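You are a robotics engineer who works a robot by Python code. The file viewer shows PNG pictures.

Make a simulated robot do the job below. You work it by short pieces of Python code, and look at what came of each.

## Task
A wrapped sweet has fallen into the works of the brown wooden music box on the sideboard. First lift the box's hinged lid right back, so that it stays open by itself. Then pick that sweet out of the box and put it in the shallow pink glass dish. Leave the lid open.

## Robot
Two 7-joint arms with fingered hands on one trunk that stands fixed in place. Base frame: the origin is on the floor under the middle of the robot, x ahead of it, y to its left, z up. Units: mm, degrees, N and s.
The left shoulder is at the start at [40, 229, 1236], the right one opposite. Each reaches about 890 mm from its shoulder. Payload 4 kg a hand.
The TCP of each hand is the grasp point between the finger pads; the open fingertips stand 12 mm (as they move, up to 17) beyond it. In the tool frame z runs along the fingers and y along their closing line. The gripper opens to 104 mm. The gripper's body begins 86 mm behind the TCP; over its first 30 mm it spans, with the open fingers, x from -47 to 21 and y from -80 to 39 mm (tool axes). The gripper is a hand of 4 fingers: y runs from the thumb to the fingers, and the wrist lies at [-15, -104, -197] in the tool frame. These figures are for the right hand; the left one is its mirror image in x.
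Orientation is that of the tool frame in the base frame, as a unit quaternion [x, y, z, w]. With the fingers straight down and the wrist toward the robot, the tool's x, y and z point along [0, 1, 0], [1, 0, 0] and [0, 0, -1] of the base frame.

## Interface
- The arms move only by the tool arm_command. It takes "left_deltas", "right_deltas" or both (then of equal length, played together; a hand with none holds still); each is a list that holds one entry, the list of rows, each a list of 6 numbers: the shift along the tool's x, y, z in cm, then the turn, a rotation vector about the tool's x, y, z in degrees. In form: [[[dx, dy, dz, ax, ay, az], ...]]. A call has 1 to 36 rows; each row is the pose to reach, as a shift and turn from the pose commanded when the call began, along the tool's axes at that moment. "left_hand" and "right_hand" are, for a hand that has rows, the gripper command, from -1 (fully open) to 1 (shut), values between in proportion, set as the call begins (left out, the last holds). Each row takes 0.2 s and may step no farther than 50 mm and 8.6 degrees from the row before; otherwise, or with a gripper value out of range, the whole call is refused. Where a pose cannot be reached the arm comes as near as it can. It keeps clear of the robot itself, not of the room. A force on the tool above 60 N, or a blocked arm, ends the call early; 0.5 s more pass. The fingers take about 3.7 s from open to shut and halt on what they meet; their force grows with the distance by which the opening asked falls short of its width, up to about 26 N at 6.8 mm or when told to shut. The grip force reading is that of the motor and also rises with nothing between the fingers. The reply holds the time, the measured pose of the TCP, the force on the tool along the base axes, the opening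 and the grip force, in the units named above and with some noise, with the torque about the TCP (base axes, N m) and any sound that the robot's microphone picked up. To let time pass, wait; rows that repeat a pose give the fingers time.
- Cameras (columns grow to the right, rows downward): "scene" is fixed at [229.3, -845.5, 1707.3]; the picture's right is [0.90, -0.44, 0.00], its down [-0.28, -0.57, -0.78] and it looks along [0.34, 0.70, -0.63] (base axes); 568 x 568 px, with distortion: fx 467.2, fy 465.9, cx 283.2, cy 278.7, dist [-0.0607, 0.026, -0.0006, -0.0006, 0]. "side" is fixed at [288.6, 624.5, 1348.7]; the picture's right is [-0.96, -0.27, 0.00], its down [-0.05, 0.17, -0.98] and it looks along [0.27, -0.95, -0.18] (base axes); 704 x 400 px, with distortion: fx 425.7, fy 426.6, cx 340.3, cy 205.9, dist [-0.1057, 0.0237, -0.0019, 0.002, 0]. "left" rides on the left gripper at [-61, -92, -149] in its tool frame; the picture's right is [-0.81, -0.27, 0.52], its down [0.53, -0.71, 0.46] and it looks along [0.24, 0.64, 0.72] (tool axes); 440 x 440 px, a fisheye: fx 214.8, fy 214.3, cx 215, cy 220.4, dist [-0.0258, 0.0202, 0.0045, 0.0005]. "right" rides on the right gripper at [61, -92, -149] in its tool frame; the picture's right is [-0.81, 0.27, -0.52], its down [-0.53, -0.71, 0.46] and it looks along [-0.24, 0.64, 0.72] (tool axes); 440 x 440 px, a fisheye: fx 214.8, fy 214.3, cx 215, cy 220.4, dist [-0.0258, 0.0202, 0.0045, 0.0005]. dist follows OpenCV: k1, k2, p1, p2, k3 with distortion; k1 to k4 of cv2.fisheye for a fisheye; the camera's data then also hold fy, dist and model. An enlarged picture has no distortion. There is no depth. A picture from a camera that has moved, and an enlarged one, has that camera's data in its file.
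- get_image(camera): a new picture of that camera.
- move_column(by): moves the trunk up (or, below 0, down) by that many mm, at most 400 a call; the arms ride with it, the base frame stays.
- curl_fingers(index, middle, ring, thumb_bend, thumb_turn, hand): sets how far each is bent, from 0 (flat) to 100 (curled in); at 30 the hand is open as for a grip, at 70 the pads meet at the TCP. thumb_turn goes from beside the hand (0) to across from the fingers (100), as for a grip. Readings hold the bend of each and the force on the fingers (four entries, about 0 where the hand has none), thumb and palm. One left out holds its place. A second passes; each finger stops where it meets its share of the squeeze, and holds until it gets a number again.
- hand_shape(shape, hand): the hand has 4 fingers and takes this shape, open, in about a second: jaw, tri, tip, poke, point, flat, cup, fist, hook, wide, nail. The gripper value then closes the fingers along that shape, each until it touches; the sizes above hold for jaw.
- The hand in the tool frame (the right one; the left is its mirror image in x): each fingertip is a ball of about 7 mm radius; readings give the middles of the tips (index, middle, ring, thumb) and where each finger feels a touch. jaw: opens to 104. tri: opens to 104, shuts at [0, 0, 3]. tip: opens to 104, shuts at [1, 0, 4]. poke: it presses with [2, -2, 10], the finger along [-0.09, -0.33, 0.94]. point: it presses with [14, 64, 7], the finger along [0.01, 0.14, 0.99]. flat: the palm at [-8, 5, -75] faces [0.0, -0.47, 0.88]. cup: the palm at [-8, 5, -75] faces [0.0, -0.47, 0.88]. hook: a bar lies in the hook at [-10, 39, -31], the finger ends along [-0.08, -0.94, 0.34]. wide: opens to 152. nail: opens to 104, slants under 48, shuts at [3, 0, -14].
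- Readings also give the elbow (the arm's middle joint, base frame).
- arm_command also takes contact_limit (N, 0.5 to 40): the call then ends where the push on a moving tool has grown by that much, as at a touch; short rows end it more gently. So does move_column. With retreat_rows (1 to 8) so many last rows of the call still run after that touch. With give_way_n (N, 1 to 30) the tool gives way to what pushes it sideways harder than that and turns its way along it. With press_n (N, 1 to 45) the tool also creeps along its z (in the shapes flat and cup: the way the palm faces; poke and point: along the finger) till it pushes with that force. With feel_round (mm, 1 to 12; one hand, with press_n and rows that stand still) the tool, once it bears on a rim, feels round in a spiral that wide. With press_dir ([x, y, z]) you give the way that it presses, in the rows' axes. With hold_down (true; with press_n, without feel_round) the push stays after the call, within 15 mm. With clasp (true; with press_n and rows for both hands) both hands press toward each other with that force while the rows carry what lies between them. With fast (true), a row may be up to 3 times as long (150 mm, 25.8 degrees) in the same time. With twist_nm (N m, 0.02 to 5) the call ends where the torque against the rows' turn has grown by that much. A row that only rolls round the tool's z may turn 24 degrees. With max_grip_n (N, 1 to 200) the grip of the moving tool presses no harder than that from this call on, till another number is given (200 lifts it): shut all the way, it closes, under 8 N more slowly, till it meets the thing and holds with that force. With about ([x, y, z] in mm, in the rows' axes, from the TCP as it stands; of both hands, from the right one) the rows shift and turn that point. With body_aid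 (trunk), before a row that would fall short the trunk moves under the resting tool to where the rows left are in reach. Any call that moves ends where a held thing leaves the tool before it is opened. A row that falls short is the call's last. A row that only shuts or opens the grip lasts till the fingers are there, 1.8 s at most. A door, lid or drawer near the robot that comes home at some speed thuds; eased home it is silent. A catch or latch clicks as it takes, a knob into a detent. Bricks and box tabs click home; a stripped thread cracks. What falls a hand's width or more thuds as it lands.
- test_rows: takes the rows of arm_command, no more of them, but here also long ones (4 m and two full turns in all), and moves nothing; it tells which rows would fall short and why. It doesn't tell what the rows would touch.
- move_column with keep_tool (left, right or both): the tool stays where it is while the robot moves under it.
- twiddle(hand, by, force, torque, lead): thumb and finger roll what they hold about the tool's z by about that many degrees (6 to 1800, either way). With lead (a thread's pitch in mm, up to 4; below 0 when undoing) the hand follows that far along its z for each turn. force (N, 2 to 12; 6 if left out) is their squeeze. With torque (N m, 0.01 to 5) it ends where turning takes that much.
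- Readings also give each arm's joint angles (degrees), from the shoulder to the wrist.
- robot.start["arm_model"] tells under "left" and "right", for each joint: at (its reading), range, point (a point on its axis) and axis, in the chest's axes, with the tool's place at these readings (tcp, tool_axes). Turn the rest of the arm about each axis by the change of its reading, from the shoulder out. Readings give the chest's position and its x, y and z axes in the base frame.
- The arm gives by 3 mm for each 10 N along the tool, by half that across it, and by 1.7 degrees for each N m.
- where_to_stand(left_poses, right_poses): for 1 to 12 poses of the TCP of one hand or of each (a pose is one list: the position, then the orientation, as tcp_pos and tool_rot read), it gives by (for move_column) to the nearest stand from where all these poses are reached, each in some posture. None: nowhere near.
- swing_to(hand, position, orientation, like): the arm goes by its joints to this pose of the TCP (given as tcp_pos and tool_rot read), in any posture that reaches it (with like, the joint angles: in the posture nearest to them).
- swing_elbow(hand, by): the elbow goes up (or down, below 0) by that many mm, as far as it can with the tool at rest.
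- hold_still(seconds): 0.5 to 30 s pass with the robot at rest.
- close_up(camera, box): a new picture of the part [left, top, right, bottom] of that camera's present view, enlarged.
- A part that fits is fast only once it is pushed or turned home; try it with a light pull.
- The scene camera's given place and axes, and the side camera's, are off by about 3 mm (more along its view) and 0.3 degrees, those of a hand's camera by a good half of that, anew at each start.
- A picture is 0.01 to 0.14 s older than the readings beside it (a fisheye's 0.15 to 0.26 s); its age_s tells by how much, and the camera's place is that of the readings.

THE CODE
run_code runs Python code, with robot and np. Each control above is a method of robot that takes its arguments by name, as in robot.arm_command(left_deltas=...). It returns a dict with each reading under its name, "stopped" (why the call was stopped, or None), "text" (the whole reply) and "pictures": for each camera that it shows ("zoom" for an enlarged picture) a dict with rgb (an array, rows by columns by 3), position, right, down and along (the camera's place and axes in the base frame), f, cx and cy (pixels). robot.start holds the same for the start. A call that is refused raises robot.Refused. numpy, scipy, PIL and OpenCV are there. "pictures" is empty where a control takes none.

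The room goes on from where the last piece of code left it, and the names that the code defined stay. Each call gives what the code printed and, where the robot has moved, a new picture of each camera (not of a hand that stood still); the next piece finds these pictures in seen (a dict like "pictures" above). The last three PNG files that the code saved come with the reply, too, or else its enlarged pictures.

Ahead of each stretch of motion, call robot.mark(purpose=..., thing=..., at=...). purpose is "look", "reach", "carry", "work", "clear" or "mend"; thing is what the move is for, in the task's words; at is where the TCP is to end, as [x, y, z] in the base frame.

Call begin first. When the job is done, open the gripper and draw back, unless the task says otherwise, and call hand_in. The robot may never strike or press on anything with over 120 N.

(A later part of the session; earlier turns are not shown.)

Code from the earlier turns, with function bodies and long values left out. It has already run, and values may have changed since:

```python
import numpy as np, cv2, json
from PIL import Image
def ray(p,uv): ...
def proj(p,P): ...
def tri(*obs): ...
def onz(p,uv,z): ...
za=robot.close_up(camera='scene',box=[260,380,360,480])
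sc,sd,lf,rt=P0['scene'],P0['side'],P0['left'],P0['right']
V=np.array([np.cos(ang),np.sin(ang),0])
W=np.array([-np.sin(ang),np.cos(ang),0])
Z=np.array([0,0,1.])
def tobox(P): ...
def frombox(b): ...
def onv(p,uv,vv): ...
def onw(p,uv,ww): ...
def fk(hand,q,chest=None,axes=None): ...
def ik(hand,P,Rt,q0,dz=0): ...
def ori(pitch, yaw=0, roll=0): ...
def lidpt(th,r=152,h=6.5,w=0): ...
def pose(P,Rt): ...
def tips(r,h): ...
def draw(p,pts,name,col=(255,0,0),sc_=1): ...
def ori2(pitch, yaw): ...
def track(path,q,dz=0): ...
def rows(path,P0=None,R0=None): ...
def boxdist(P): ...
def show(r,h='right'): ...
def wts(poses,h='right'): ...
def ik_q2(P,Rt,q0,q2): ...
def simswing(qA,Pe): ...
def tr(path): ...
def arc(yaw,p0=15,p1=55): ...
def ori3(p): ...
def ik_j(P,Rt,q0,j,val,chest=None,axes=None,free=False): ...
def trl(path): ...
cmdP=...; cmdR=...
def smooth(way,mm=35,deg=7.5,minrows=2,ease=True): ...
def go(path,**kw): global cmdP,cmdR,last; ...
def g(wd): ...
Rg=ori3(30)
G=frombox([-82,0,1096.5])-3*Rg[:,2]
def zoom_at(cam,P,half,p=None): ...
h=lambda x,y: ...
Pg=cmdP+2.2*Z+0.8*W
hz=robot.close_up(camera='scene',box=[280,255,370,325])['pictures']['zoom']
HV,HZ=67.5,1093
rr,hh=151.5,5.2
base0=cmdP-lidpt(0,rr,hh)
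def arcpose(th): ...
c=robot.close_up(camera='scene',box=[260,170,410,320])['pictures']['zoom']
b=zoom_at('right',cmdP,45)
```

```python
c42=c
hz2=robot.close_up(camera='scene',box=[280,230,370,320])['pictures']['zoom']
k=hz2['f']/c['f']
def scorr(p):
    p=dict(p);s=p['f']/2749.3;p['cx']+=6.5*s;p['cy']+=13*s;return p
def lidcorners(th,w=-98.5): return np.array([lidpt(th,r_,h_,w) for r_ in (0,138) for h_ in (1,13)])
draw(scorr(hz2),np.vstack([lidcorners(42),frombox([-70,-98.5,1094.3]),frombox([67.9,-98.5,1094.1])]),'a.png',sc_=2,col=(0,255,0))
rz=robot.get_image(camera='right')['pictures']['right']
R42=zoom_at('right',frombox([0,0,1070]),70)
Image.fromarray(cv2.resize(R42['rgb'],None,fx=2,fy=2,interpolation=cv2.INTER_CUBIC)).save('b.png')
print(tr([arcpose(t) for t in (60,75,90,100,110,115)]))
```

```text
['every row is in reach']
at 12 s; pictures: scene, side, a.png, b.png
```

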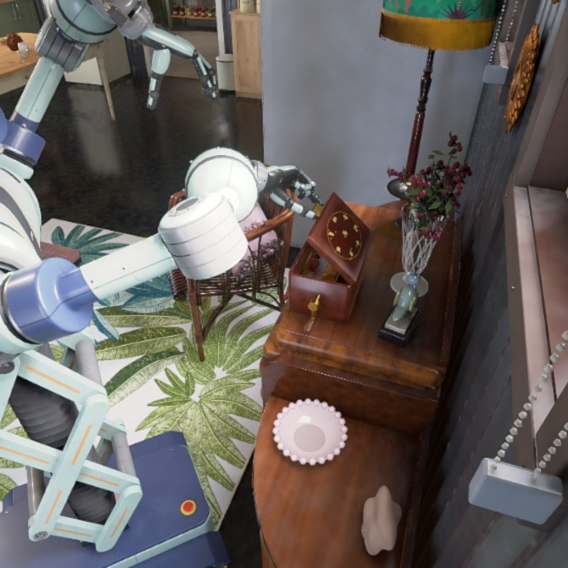

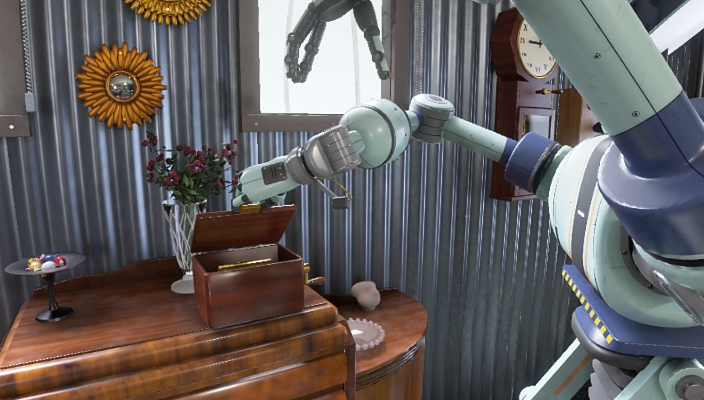

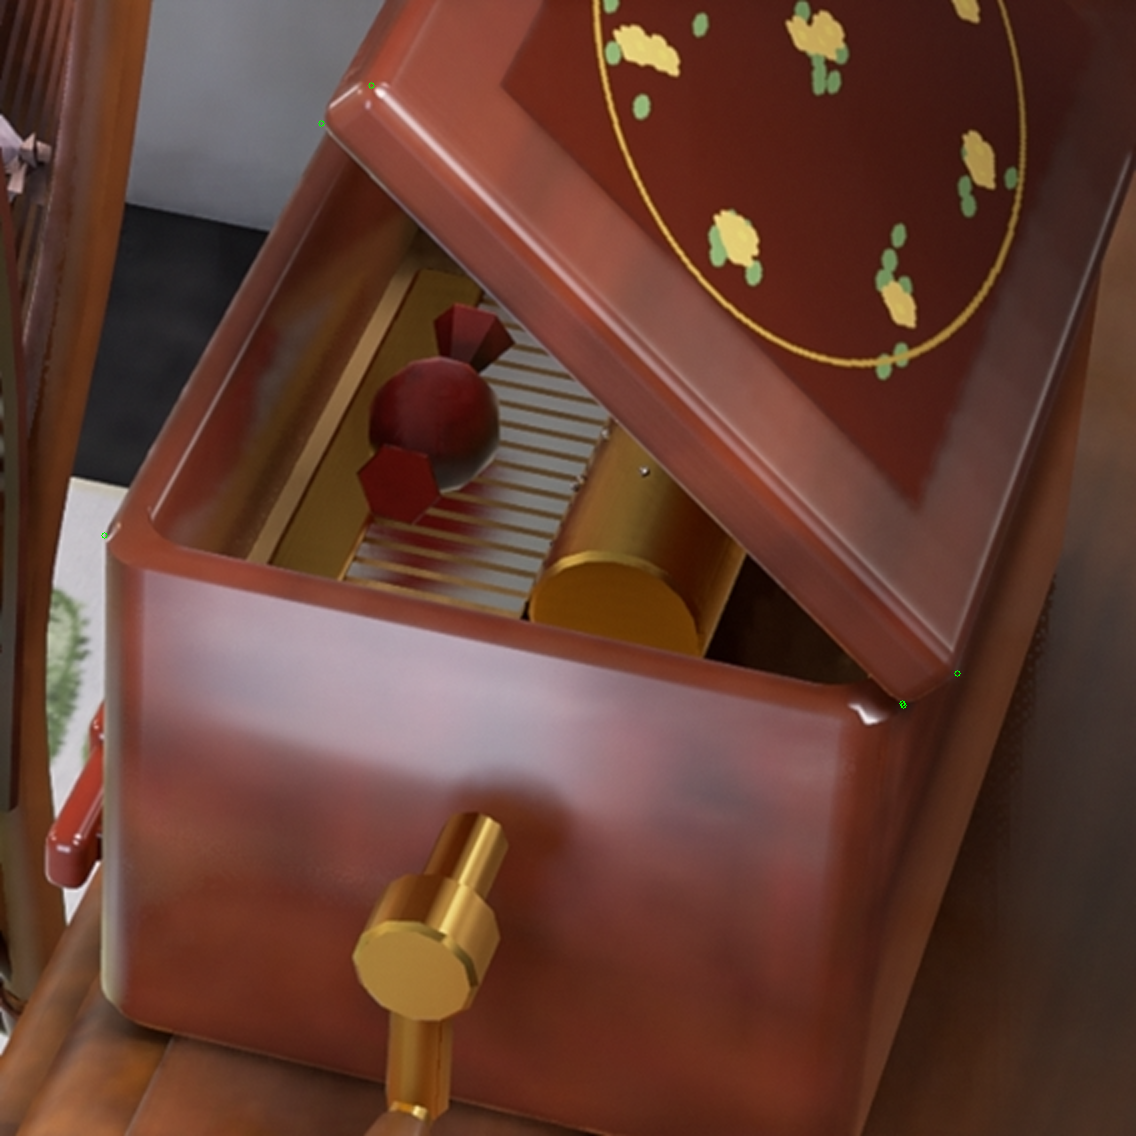

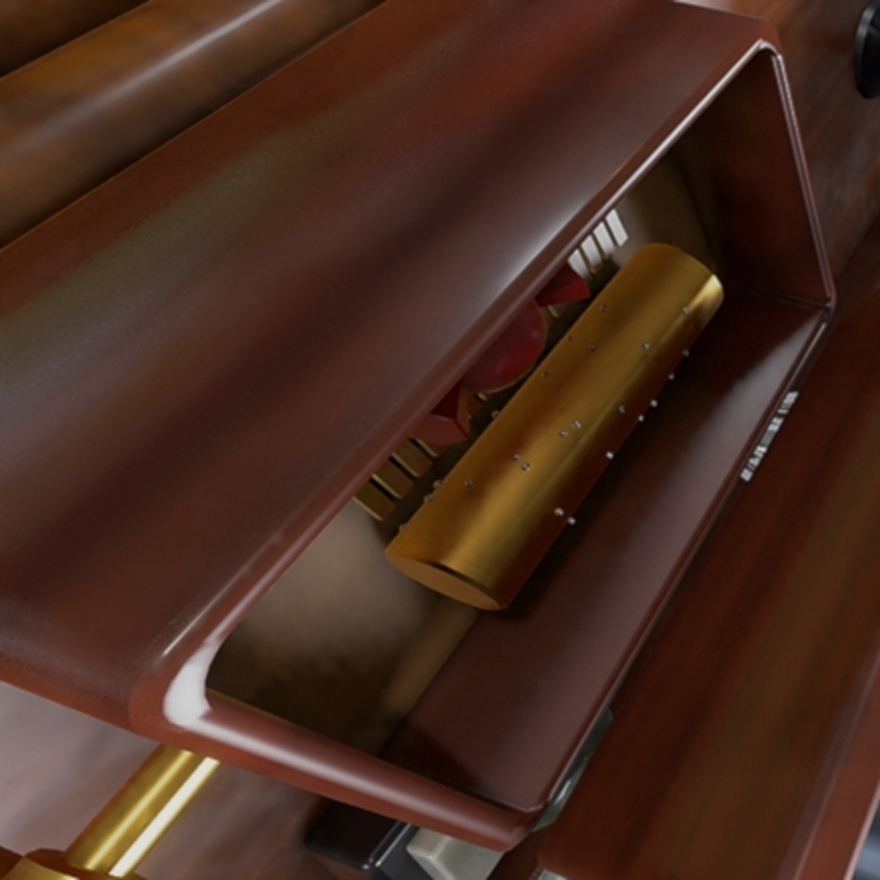

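```python
S42=hz2
def arcpose(th):
    k=np.clip((th-42)/50,0,1)
    return (base0+lidpt(th,rr-0.4*k,hh),ori3(30-6*k))
print(tr([arcpose(t) for t in (60,75,90,100,110,115)]))
r=go([arcpose(t) for t in (45,50,56,62,68,74,80,86,90,93)])
f=np.array(r['right_ft_force']);print('force box',f@V,f@W,f[2])
if r['stopped'] is None and np.linalg.norm(f)<6:
    r=go([arcpose(t) for t in np.arange(94.5,106.1,1.5)],contact_limit=2.5)
    f=np.array(r['right_ft_force']);print('force box',f@V,f@W,f[2])
def lidang(r):
    t=tobox(tips(r,'right')[[0,3]].mean(0));return np.degrees(np.arctan2(t[2]-HZ,HV-t[0])-np.arctan2(hh,rr)),np.hypot(t[2]-HZ,HV-t[0])
print(lidang(r))
c=robot.close_up(camera='scene',box=[275,150,455,330])['pictures']['zoom']
draw(scorr(c),np.vstack([lidcorners(lidang(r)[0]),frombox([-70,-98.5,1094.3]),frombox([67.9,-98.5,1094.1])]),'a.png',sc_=2,col=(0,255,0))
```

```text
['every row is in reach']
t 14.7 stopped None
  tcp_pos [757.5, -176.5, 1246.1]
  tool_rot [0.32, 0.776, -0.207, 0.502]
  ft_force [1.2, 1.7, -2.2]
  moment [0.03, 0.05, 0.02]
  width 34.0
  grip_force 9.2
  bend [57.0, 100.0, 100.0, 57.0, 100.0]
  finger forces [9.3, 0.0, 0.0, 0.0, 7.4, 0.1]
  fingertips [[0.0, 23.3, 3.6], [-8.8, -1.7, -58.3], [-25.4, -4.3, -66.0], [1.2, -26.3, 2.5]]
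  joint angles [120.5, 26.0, -118.2, 86.7, -136.7, 54.9, -164.4]
  elbow [325.6, -354.7, 1389.4]
  box [  79.1    1.8 1246.1] chest [17.4, 0.7, 1239.6]
  tips box [[82.4, 25.1, 1244.6], [29.5, 0.1, 1278.0], [29.3, -2.5, 1296.3], [80.9, -24.5, 1244.0]]
['right_touch: [[-0.3, 19.0, 4.7], -, -, [0.3, -20.8, 3.0]]', "right joints allow a turn about the tool's z of: [130.0, -10.0]"]
  err [-0.9  0.7  0.6] [ 0.1  0.1 -0. ]
force box -0.34639327309428575 2.051831304068399 -2.2
t 16.8 stopped None
  tcp_pos [780.6, -197.6, 1239.7]
  tool_rot [0.321, 0.775, -0.207, 0.503]
  ft_force [-0.5, -0.5, -2.9]
  moment [0.01, 0.0, -0.01]
  width 34.4
  grip_force 9.1
  bend [57.0, 100.0, 100.0, 56.0, 100.0]
  finger forces [7.9, 0.0, 0.0, 0.0, 8.8, 0.0]
  fingertips [[-0.4, 22.3, 3.2], [-8.8, -1.7, -58.3], [-25.4, -4.3, -66.0], [1.4, -27.3, 3.4]]
  joint angles [118.7, 26.3, -118.8, 81.5, -136.6, 50.5, -167.0]
  elbow [326.6, -356.7, 1378.0]
  box [ 110.4    3.1 1239.7] chest [17.3, 0.7, 1240.9]
  tips box [[113.5, 25.4, 1238.8], [60.7, 1.4, 1271.5], [60.5, -1.2, 1289.8], [112.8, -24.2, 1237.0]]
['right_touch: [[0.0, 18.1, 3.7], -, -, [1.4, -21.8, 2.6]]', "right joints allow a turn about the tool's z of: [130.0, 0.0]"]
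  err [0.2 1.4 0.2] [ 0.1 -0.  -0.1]
force box -0.002468263286463157 -0.7071024732500577 -2.9
(np.float64(105.52520329238375), np.float64(151.9158827481472))
at 17 s; pictures: scene, right, side, a.png
```

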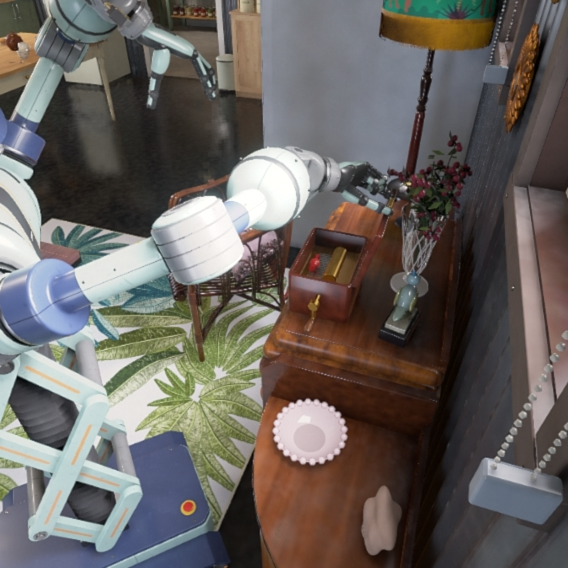

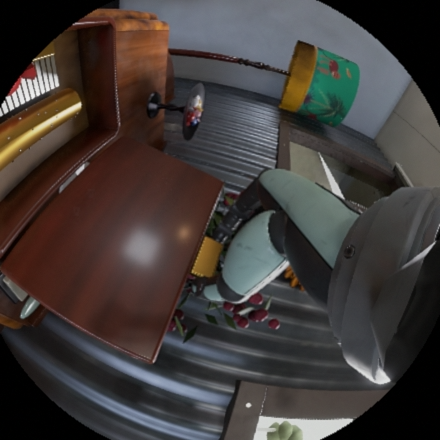

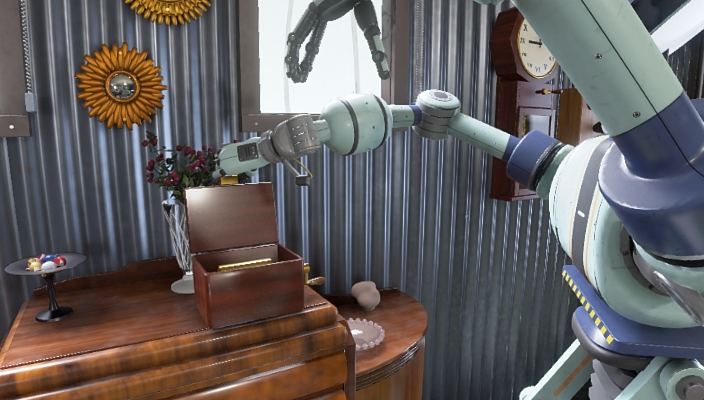

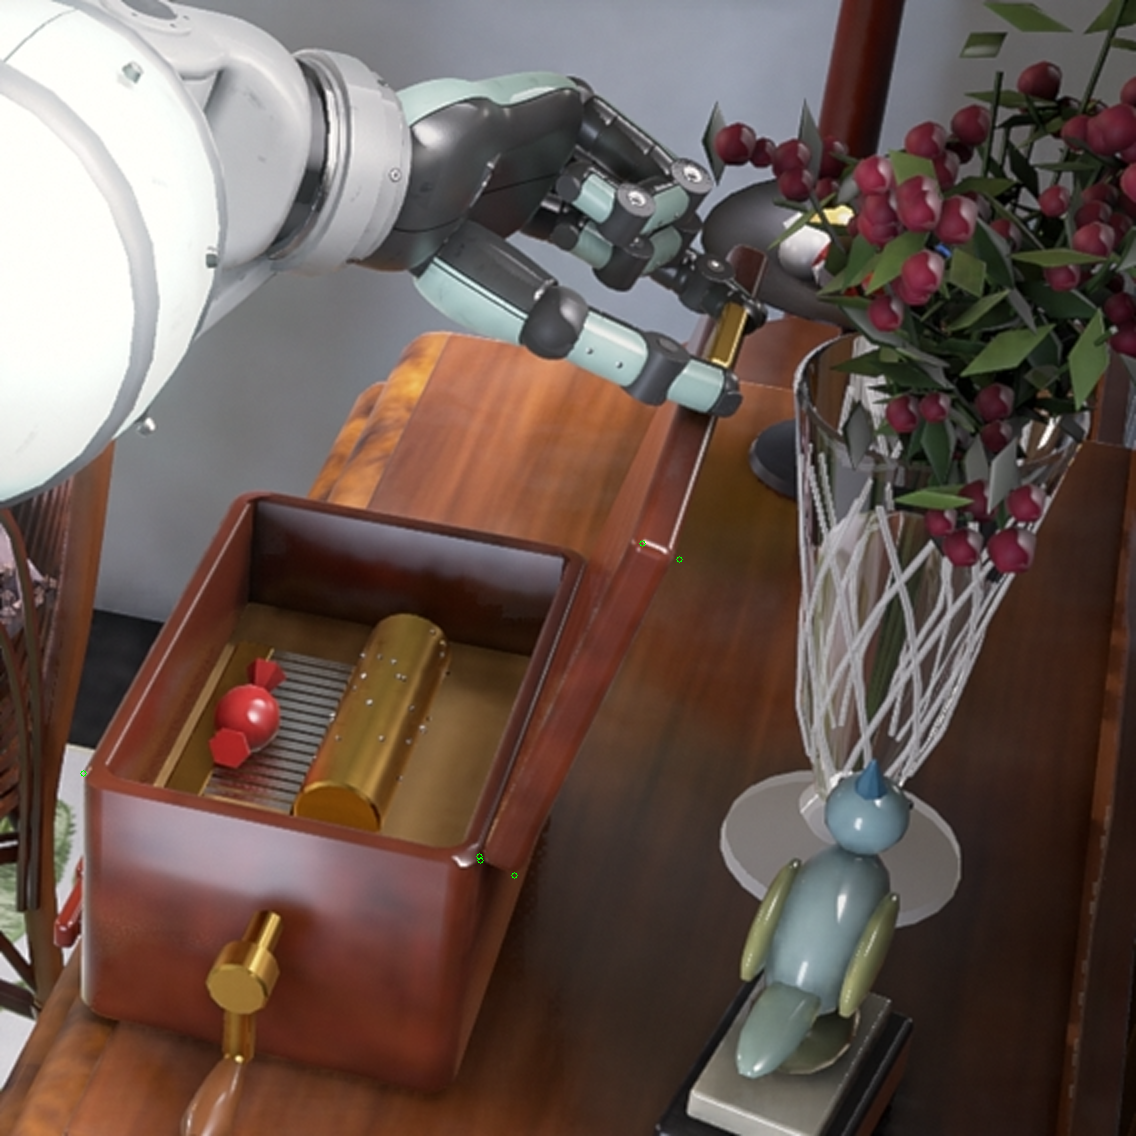

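```python
def arcpose(th):
    return (base0+lidpt(th,rr-0.8,hh),ori3(24-0.3*(th-106)))
print(tr([arcpose(t) for t in (108,111,114)]))
r=go([arcpose(t) for t in np.arange(107,114.1,1.0)],contact_limit=2.0)
f=np.array(r['right_ft_force']);print('force box',f@V,f@W,f[2]);print(lidang(r))
c=robot.close_up(camera='scene',box=[275,150,455,330])['pictures']['zoom']
draw(scorr(c),np.vstack([lidcorners(lidang(r)[0]),frombox([-70,-98.5,1094.3]),frombox([67.9,-98.5,1094.1])]),'a.png',sc_=2,col=(0,255,0))
```

```text
['every row is in reach']
t 17.8 stopped stopped in row 3 (right hand): the force on the tool changed by as much as was asked; the commanded pose now lies on the row's line, as far along as the tool got
  tcp_pos [782.9, -200.4, 1239.3]
  tool_rot [0.319, 0.775, -0.208, 0.505]
  ft_force [-0.5, -0.2, -2.6]
  moment [0.06, 0.02, -0.02]
  width 34.5
  grip_force 9.3
  bend [58.0, 100.0, 100.0, 56.0, 100.0]
  finger forces [8.6, 0.1, 0.0, 0.0, 8.9, 0.1]
  fingertips [[-0.4, 22.3, 3.2], [-8.8, -1.7, -58.3], [-25.4, -4.3, -66.0], [0.3, -26.3, 3.1]]
  joint angles [118.4, 26.2, -118.9, 81.0, -136.8, 50.1, -167.3]
  elbow [326.3, -356.4, 1377.9]
  box [ 114.     2.7 1239.3] chest [17.2, 0.6, 1240.8]
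  tips box [[117.0, 25.0, 1238.4], [64.2, 1.0, 1270.9], [63.8, -1.6, 1289.2], [116.7, -23.6, 1237.8]]
['right_touch: [[-0.5, 18.2, 3.1], -, -, [0.4, -22.1, 3.0]]', "right joints allow a turn about the tool's z of: [130.0, 0.0]", "stopped in row 3 (right hand): the force on the tool changed by as much as was asked; the commanded pose now lies on the row's line, as far along as the tool got"]
  err [-13.   14.1   8.8] [1.6 1.6 0. ]
force box -0.21385852627554153 -0.4942312522891015 -2.6
(np.float64(106.82604492094917), np.float64(153.24271296868483))
at 18 s; pictures: scene, side, a.png
```

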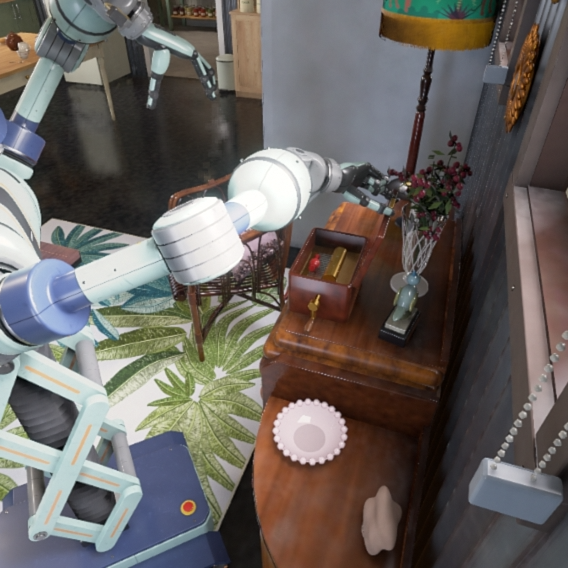

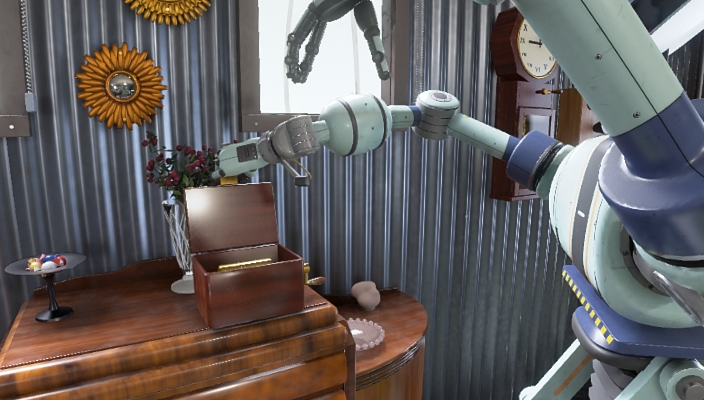

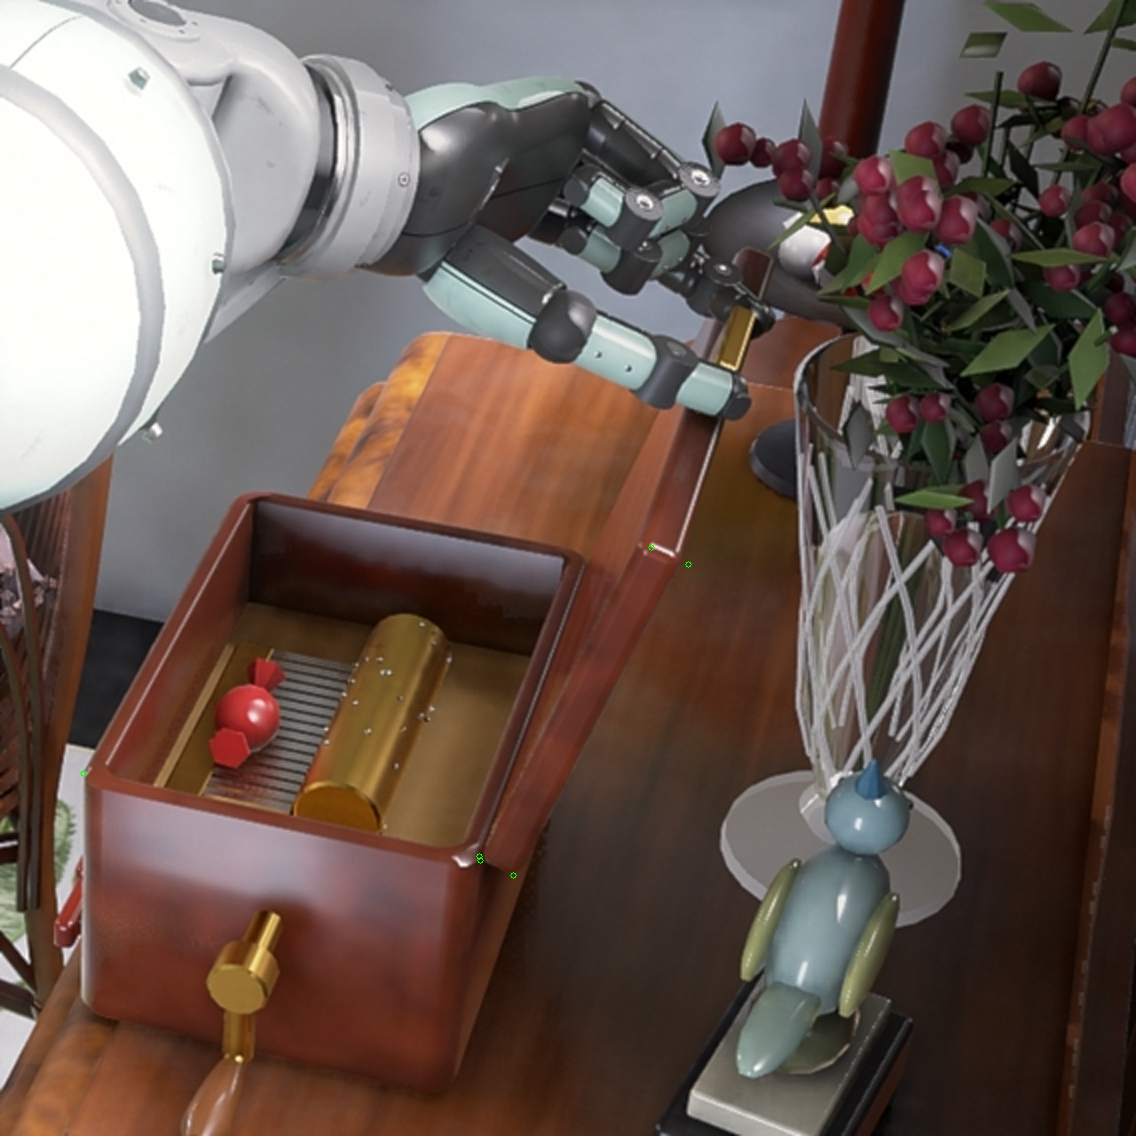

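```python
X,e=tri((scorr(S42),h(435,423)),(R42,h(497,340)));print(tobox(X),e)
Ss=zoom_at('scene',X,40);Ls=zoom_at('left',X,36);Rs=zoom_at('right',X,50)
for p,n in((Ss,'a'),(Ls,'b'),(Rs,'c')): Image.fromarray(cv2.resize(p['rgb'],None,fx=2,fy=2,interpolation=cv2.INTER_CUBIC)).save(n+'.png')
print(last['text'][-600:])
```

```text
[ -33.8   -9.4 1067.8] [3.9 3.9]
8.3], [-25.4, -4.3, -66.0], [0.3, -26.3, 3.1]]
right_touch: [[-0.5, 18.2, 3.1], -, -, [0.4, -22.1, 3.0]]
right_joint angles: [118.4, 26.2, -118.9, 81.0, -136.8, 50.1, -167.3]
right_elbow: [326.3, -356.4, 1377.9]
right joints allow a turn about the tool's z of: [130.0, 0.0]
trunk travel left (down, up): [-440.0, 66.0]
chest position: [17.2, 0.6, 1240.8]
chest axes: [[0.9999, 0.0, -0.0138], [0.0, 1.0, 0.0003], [0.0138, -0.0003, 0.9999]]
stopped in row 3 (right hand): the force on the tool changed by as much as was asked; the commanded pose now lies on the row's line, as far along as the tool got
at 18 s; pictures: a.png, b.png, c.png
```

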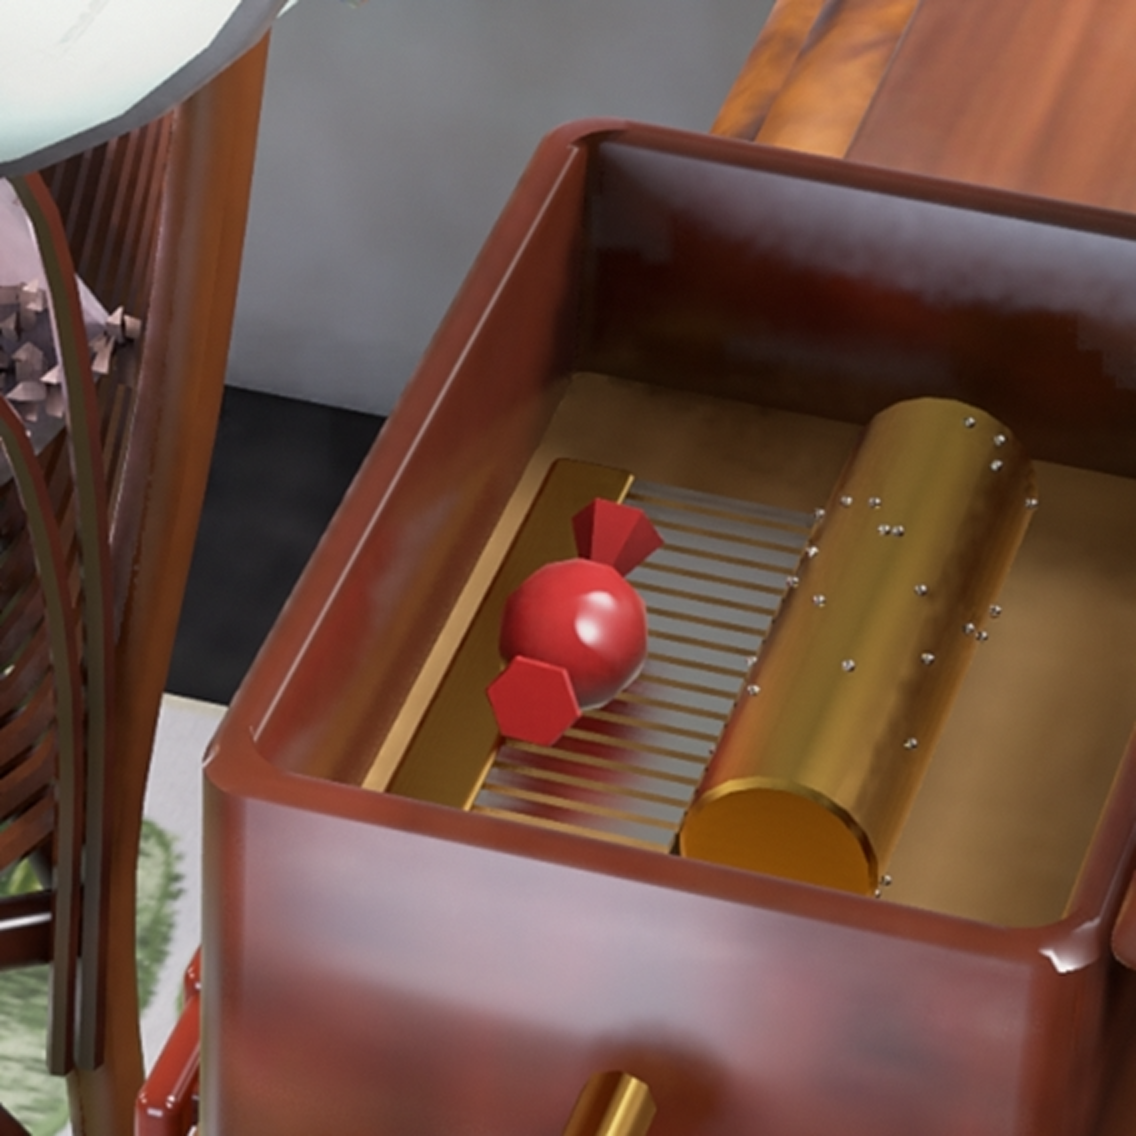

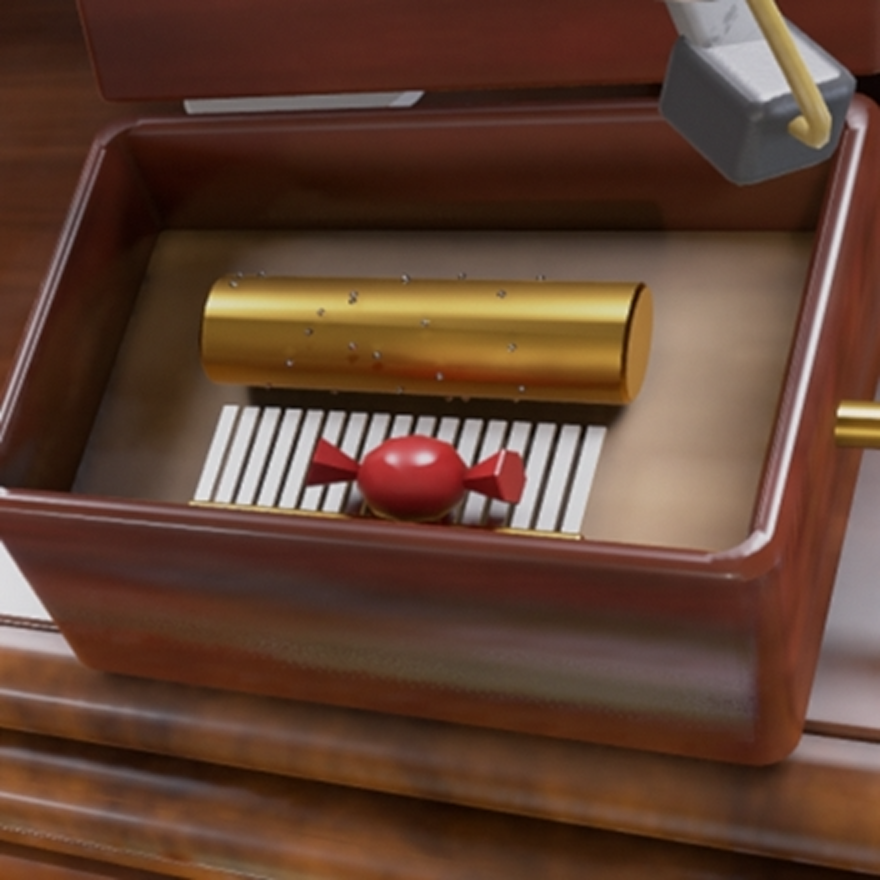

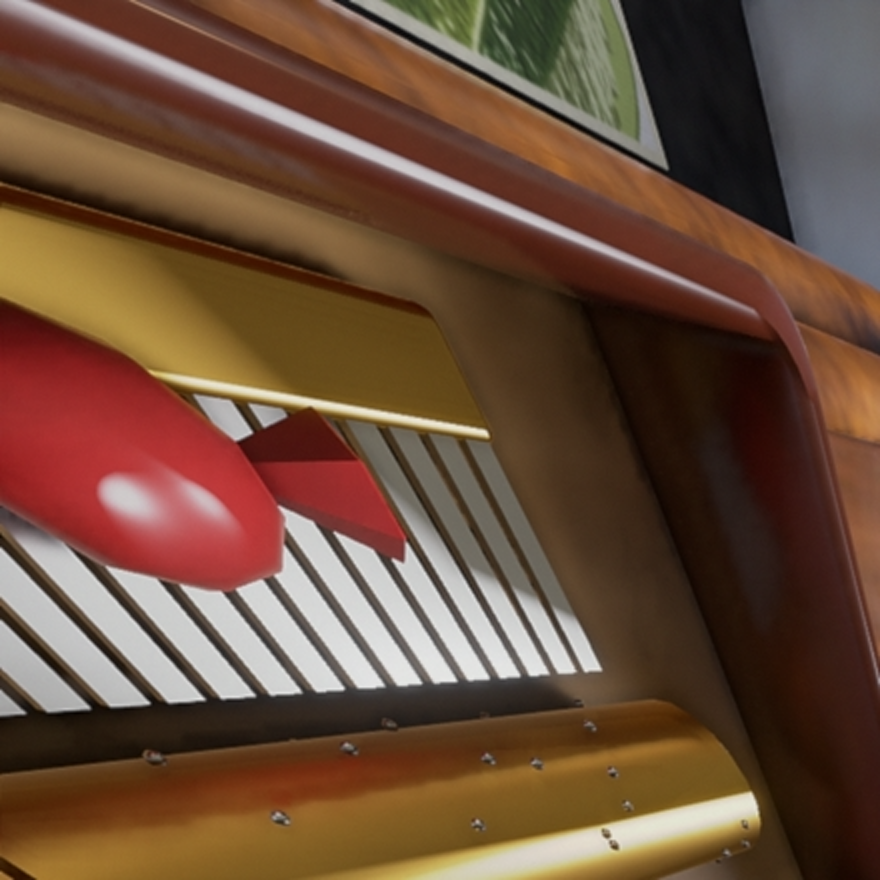

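```python
Sc=scorr(Ss)
def T_(n,*o):
    X,e=tri(*[(p,h(*uv)) for p,uv in o]);print(n,tobox(X),e);return X
Xs=T_('centre',(Sc,(574,634)),(Ls,(412,478)))
T_('centre raw',(Ss,(574,634)),(Ls,(412,478)))
T_('right end',(Sc,(534,701)),(Ls,(511,476)))
T_('left end back vertex',(Sc,(663,541)),(Rs,(404,560)))
T_('comb tip L',(Sc,(817,513)),(Ls,(223,406)),(Rs,(602,671)))
T_('comb tip L',(Sc,(817,513)),(Rs,(602,671)))
T_('bar back L',(Sc,(633,473)),(Ls,(191,503)),(Rs,(490,433)))
T_('bar back L',(Sc,(633,473)),(Rs,(490,433)))
T_('bar front L',(Sc,(556,459)),(Rs,(428,310)))
T_('floor corner',(Sc,(575,372)),(Rs,(588,305)))
T_('rim corner FL inner',(Sc,(590,140)),(Rs,(790,345)))
T_('cyl end',(Sc,(778,862)),(Ls,(640,343)))
for p,px in ((Ss,148/2),(Ls,86/2),(Ls,110/2),(Ls,200/2)): print(px/p['f']*((Xs-p['position'])@p['along']))
print('dish',tri((scorr(za['pictures']['zoom']),(280,328)),(lf,(393,228))))
```

```text
centre [ -35.1  -12.3 1064.9] [0.3 0.3]
centre raw [ -32.2  -10.9 1058.7] [0.3 0.3]
right end [ -34.9  -36.8 1069.1] [0.3 0.3]
left end back vertex [ -26.5   17.5 1066.2] [1.8 1.8]
comb tip L [  -8.7   48.3 1054.7] [0.7 1.9 2.7]
comb tip L [  -8.3   50.5 1053.8] [1.6 1.6]
bar back L [ -41.4   49.3 1054.6] [0.5 2.5 2.9]
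bar back L [ -41.3   53.5 1052. ] [1.5 1.5]
bar front L [ -54.5   53.1 1052.2] [1.8 1.8]
floor corner [ -61.7   93.8 1042.6] [2.5 2.5]
rim corner FL inner [ -61.3   91.3 1093. ] [2. 2.]
cyl end [  10.6  -57.1 1063.4] [0.4 0.4]
23.963185960501477
22.915149555877004
29.31007501333105
53.29104547878373
dish (array([ 531. , -362.8,  813.3]), array([5.7, 5.7]))
at 18 s; pictures: none, as the robot has not moved
```

```python
SW=frombox([-34.5,-11,1065])
Rp=ori(90,48)
back=(cmdP-32*V+6*Z,ori3(28))
plan=[back,(frombox([10,-6,1205]),ori(62,0,-66)),(SW+62*Z,Rp),(SW+3*Z,Rp),(SW+80*Z,Rp)]
print(tr(plan))
for Rd in (ori(90,48),ori(80,30),ori(70,20)):
    print(tr(plan+[(np.array([545,-330,1100.]),Rd),(np.array([533,-360,830.]),Rd)]))
robot.mark(purpose='clear',thing="the music box's hinged lid",at=[float(a) for a in back[0]])
r=go([(cmdP,cmdR)]+smooth([back],mm=16),right_hand=g(54))
c=robot.close_up(camera='scene',box=[275,150,455,330])['pictures']['zoom']
draw(scorr(c),np.vstack([lidcorners(106.8),frombox([-70,-98.5,1094.3]),frombox([67.9,-98.5,1094.1])]),'a.png',sc_=2,col=(0,255,0))
```

```text
['every row is in reach']
['every row is in reach']
['right hand would fall short: row 7 (row 7: joint 5 at its end (1 is at the shoulder); short by 12.0 mm and 1.0 degrees; another posture of the arm reaches the last pose; with body_aid the robot looks for a place from which the rows are in reach)']
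['right hand would fall short: row 7 (row 7: joint 3, 5 at its end (1 is at the shoulder); short by 106.0 mm and 0.0 degrees; another posture of the arm reaches the last pose; with body_aid the robot looks for a place from which the rows are in reach)']
t 20.6 stopped None
  tcp_pos [760.9, -178.5, 1246.6]
  tool_rot [0.324, 0.791, -0.199, 0.48]
  ft_force [1.3, 1.5, -0.2]
  moment [0.01, 0.03, 0.01]
  width 54.4
  grip_force 0.1
  bend [49.0, 93.0, 95.0, 48.0, 100.0]
  finger forces [0.0, 0.0, 0.0, 0.0, 0.1, 0.0]
  fingertips [[0.2, 33.7, 3.9], [-8.9, -3.8, -47.7], [-25.6, -6.6, -56.0], [0.2, -35.8, 2.8]]
  joint angles [120.5, 25.9, -117.4, 84.3, -131.7, 53.1, -167.4]
  elbow [322.4, -355.4, 1385.4]
  box [  82.9    2.7 1246.6] chest [17.1, 0.9, 1240.9]
  tips box [[86.2, 36.4, 1244.5], [44.7, -1.0, 1276.5], [45.0, -3.8, 1295.1], [85.4, -33.1, 1245.3]]
["right joints allow a turn about the tool's z of: [130.0, 0.0]"]
  err [ 0.7 -0.6  1.3] [-0.6 -0.3  0.1]
at 21 s; pictures: scene, right, side, a.png
```

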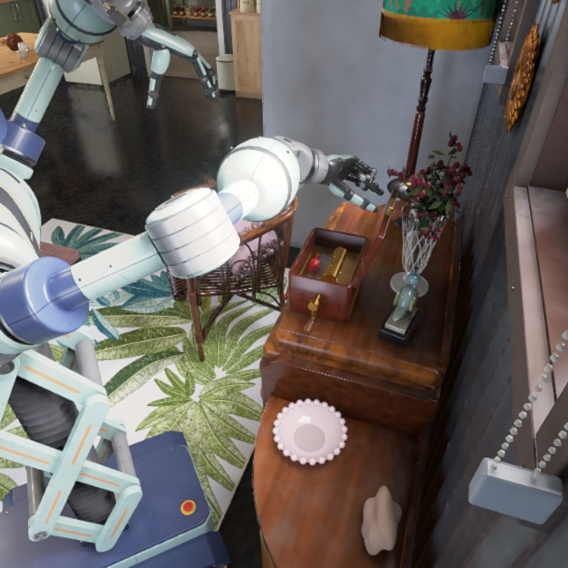

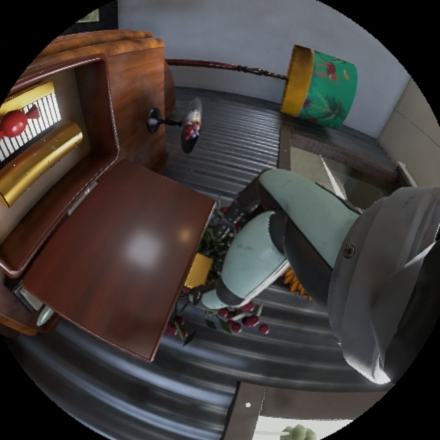

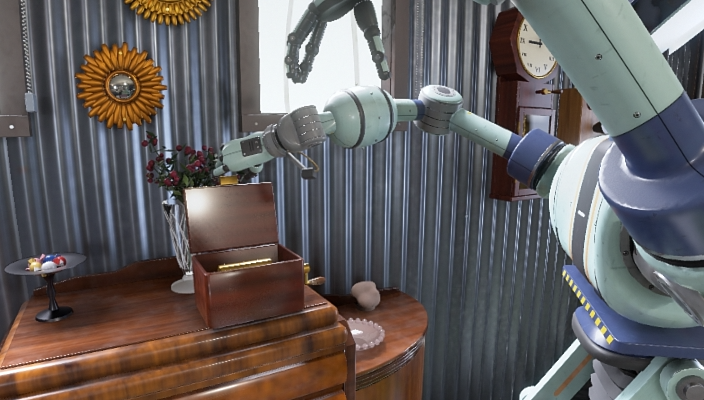

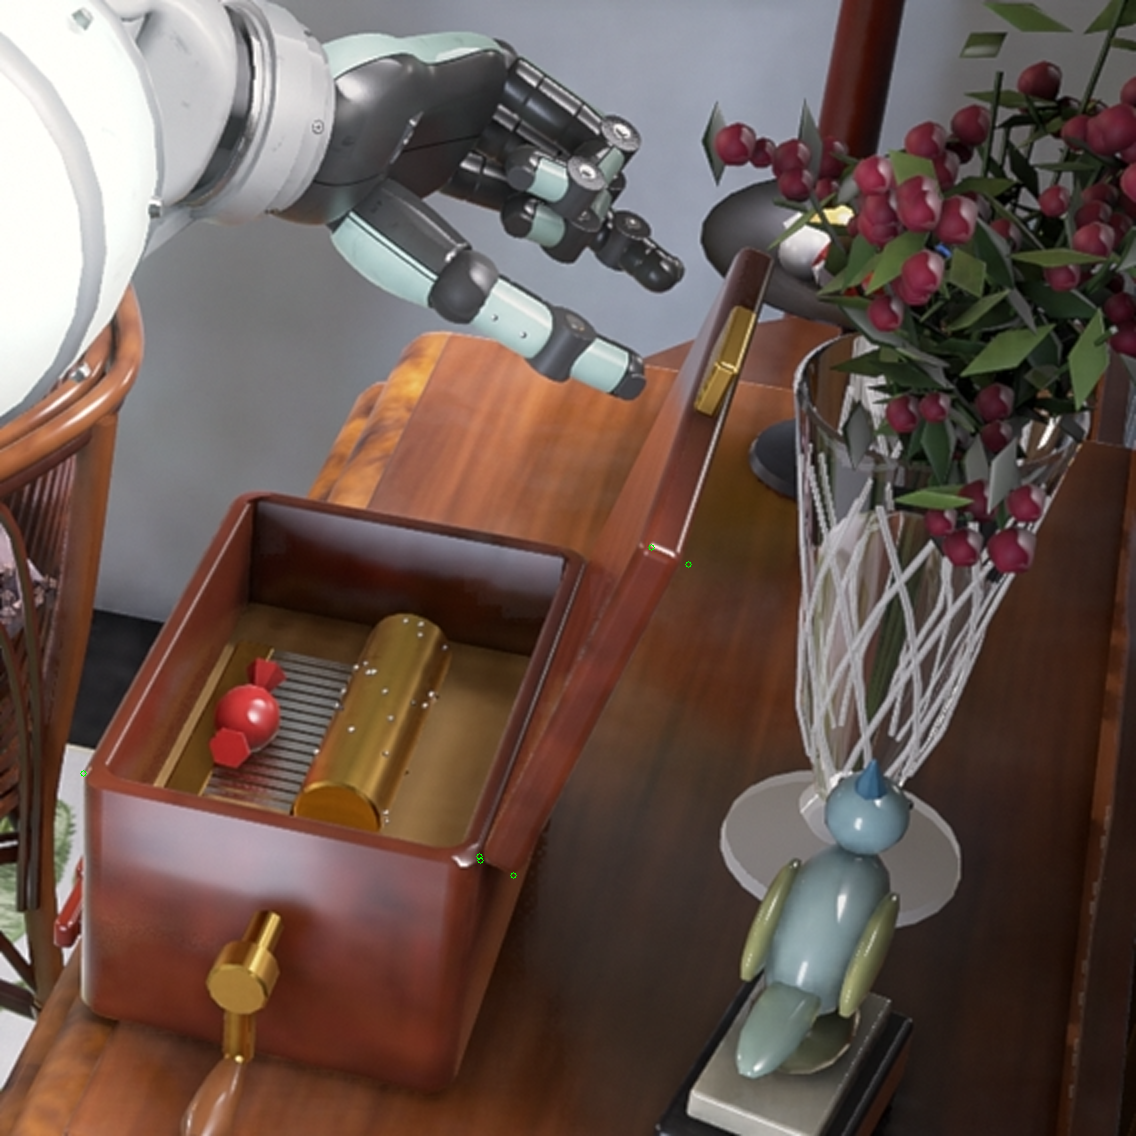

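```python
R2=zoom_at('right',SW,45)
path=smooth([(frombox([10,-6,1205]),ori(62,0,-66)),(SW+50*Z,Rp)]);print(len(path),tr(path))
robot.mark(purpose='reach',thing='the wrapped sweet',at=[float(a) for a in SW+3*Z])
r=go(path,right_hand=g(33))
a=zoom_at('side',SW+70*Z,45);b=zoom_at('right',SW+20*Z,50);c=zoom_at('scene',SW+30*Z,45);l=zoom_at('left',SW+20*Z,36)
for p,n in((a,'a'),(b,'b'),(scorr(c),'c')): draw(p,np.vstack([SW,tips(last,'right')[[0,3]]]),n+'.png',sc_=2,col=(0,255,0))
```

```text
11 ['every row is in reach']
t 23.3 stopped None
  tcp_pos [668.0, -106.6, 1114.3]
  tool_rot [0.687, 0.726, -0.001, 0.002]
  ft_force [-1.0, 0.5, -0.1]
  moment [-0.01, 0.01, 0.01]
  width 32.3
  grip_force 0.0
  bend [57.0, 93.0, 95.0, 58.0, 100.0]
  finger forces [0.0, 0.1, 0.0, 0.0, 0.1, 0.0]
  fingertips [[-0.2, 23.9, 4.1], [-8.9, -3.8, -47.7], [-25.2, -6.9, -54.3], [-0.3, -24.4, 2.9]]
  joint angles [107.6, 29.1, -103.1, 86.9, -106.9, 65.4, -119.5]
  elbow [342.9, -369.3, 1327.1]
  box [ -33.7  -11.7 1114.3] chest [17.1, 0.9, 1240.9]
  tips box [[-17.5, 5.9, 1110.2], [-29.8, -20.4, 1162.0], [-19.8, -33.6, 1168.7], [-49.8, -30.0, 1111.4]]
["right joints allow a turn about the tool's z of: [90.0, -30.0]"]
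  err [ 0.1 -1.1 -0.7] [-0.2 -0.1 -0. ]
at 23 s; pictures: scene, right, side, a.png, b.png, c.png
```

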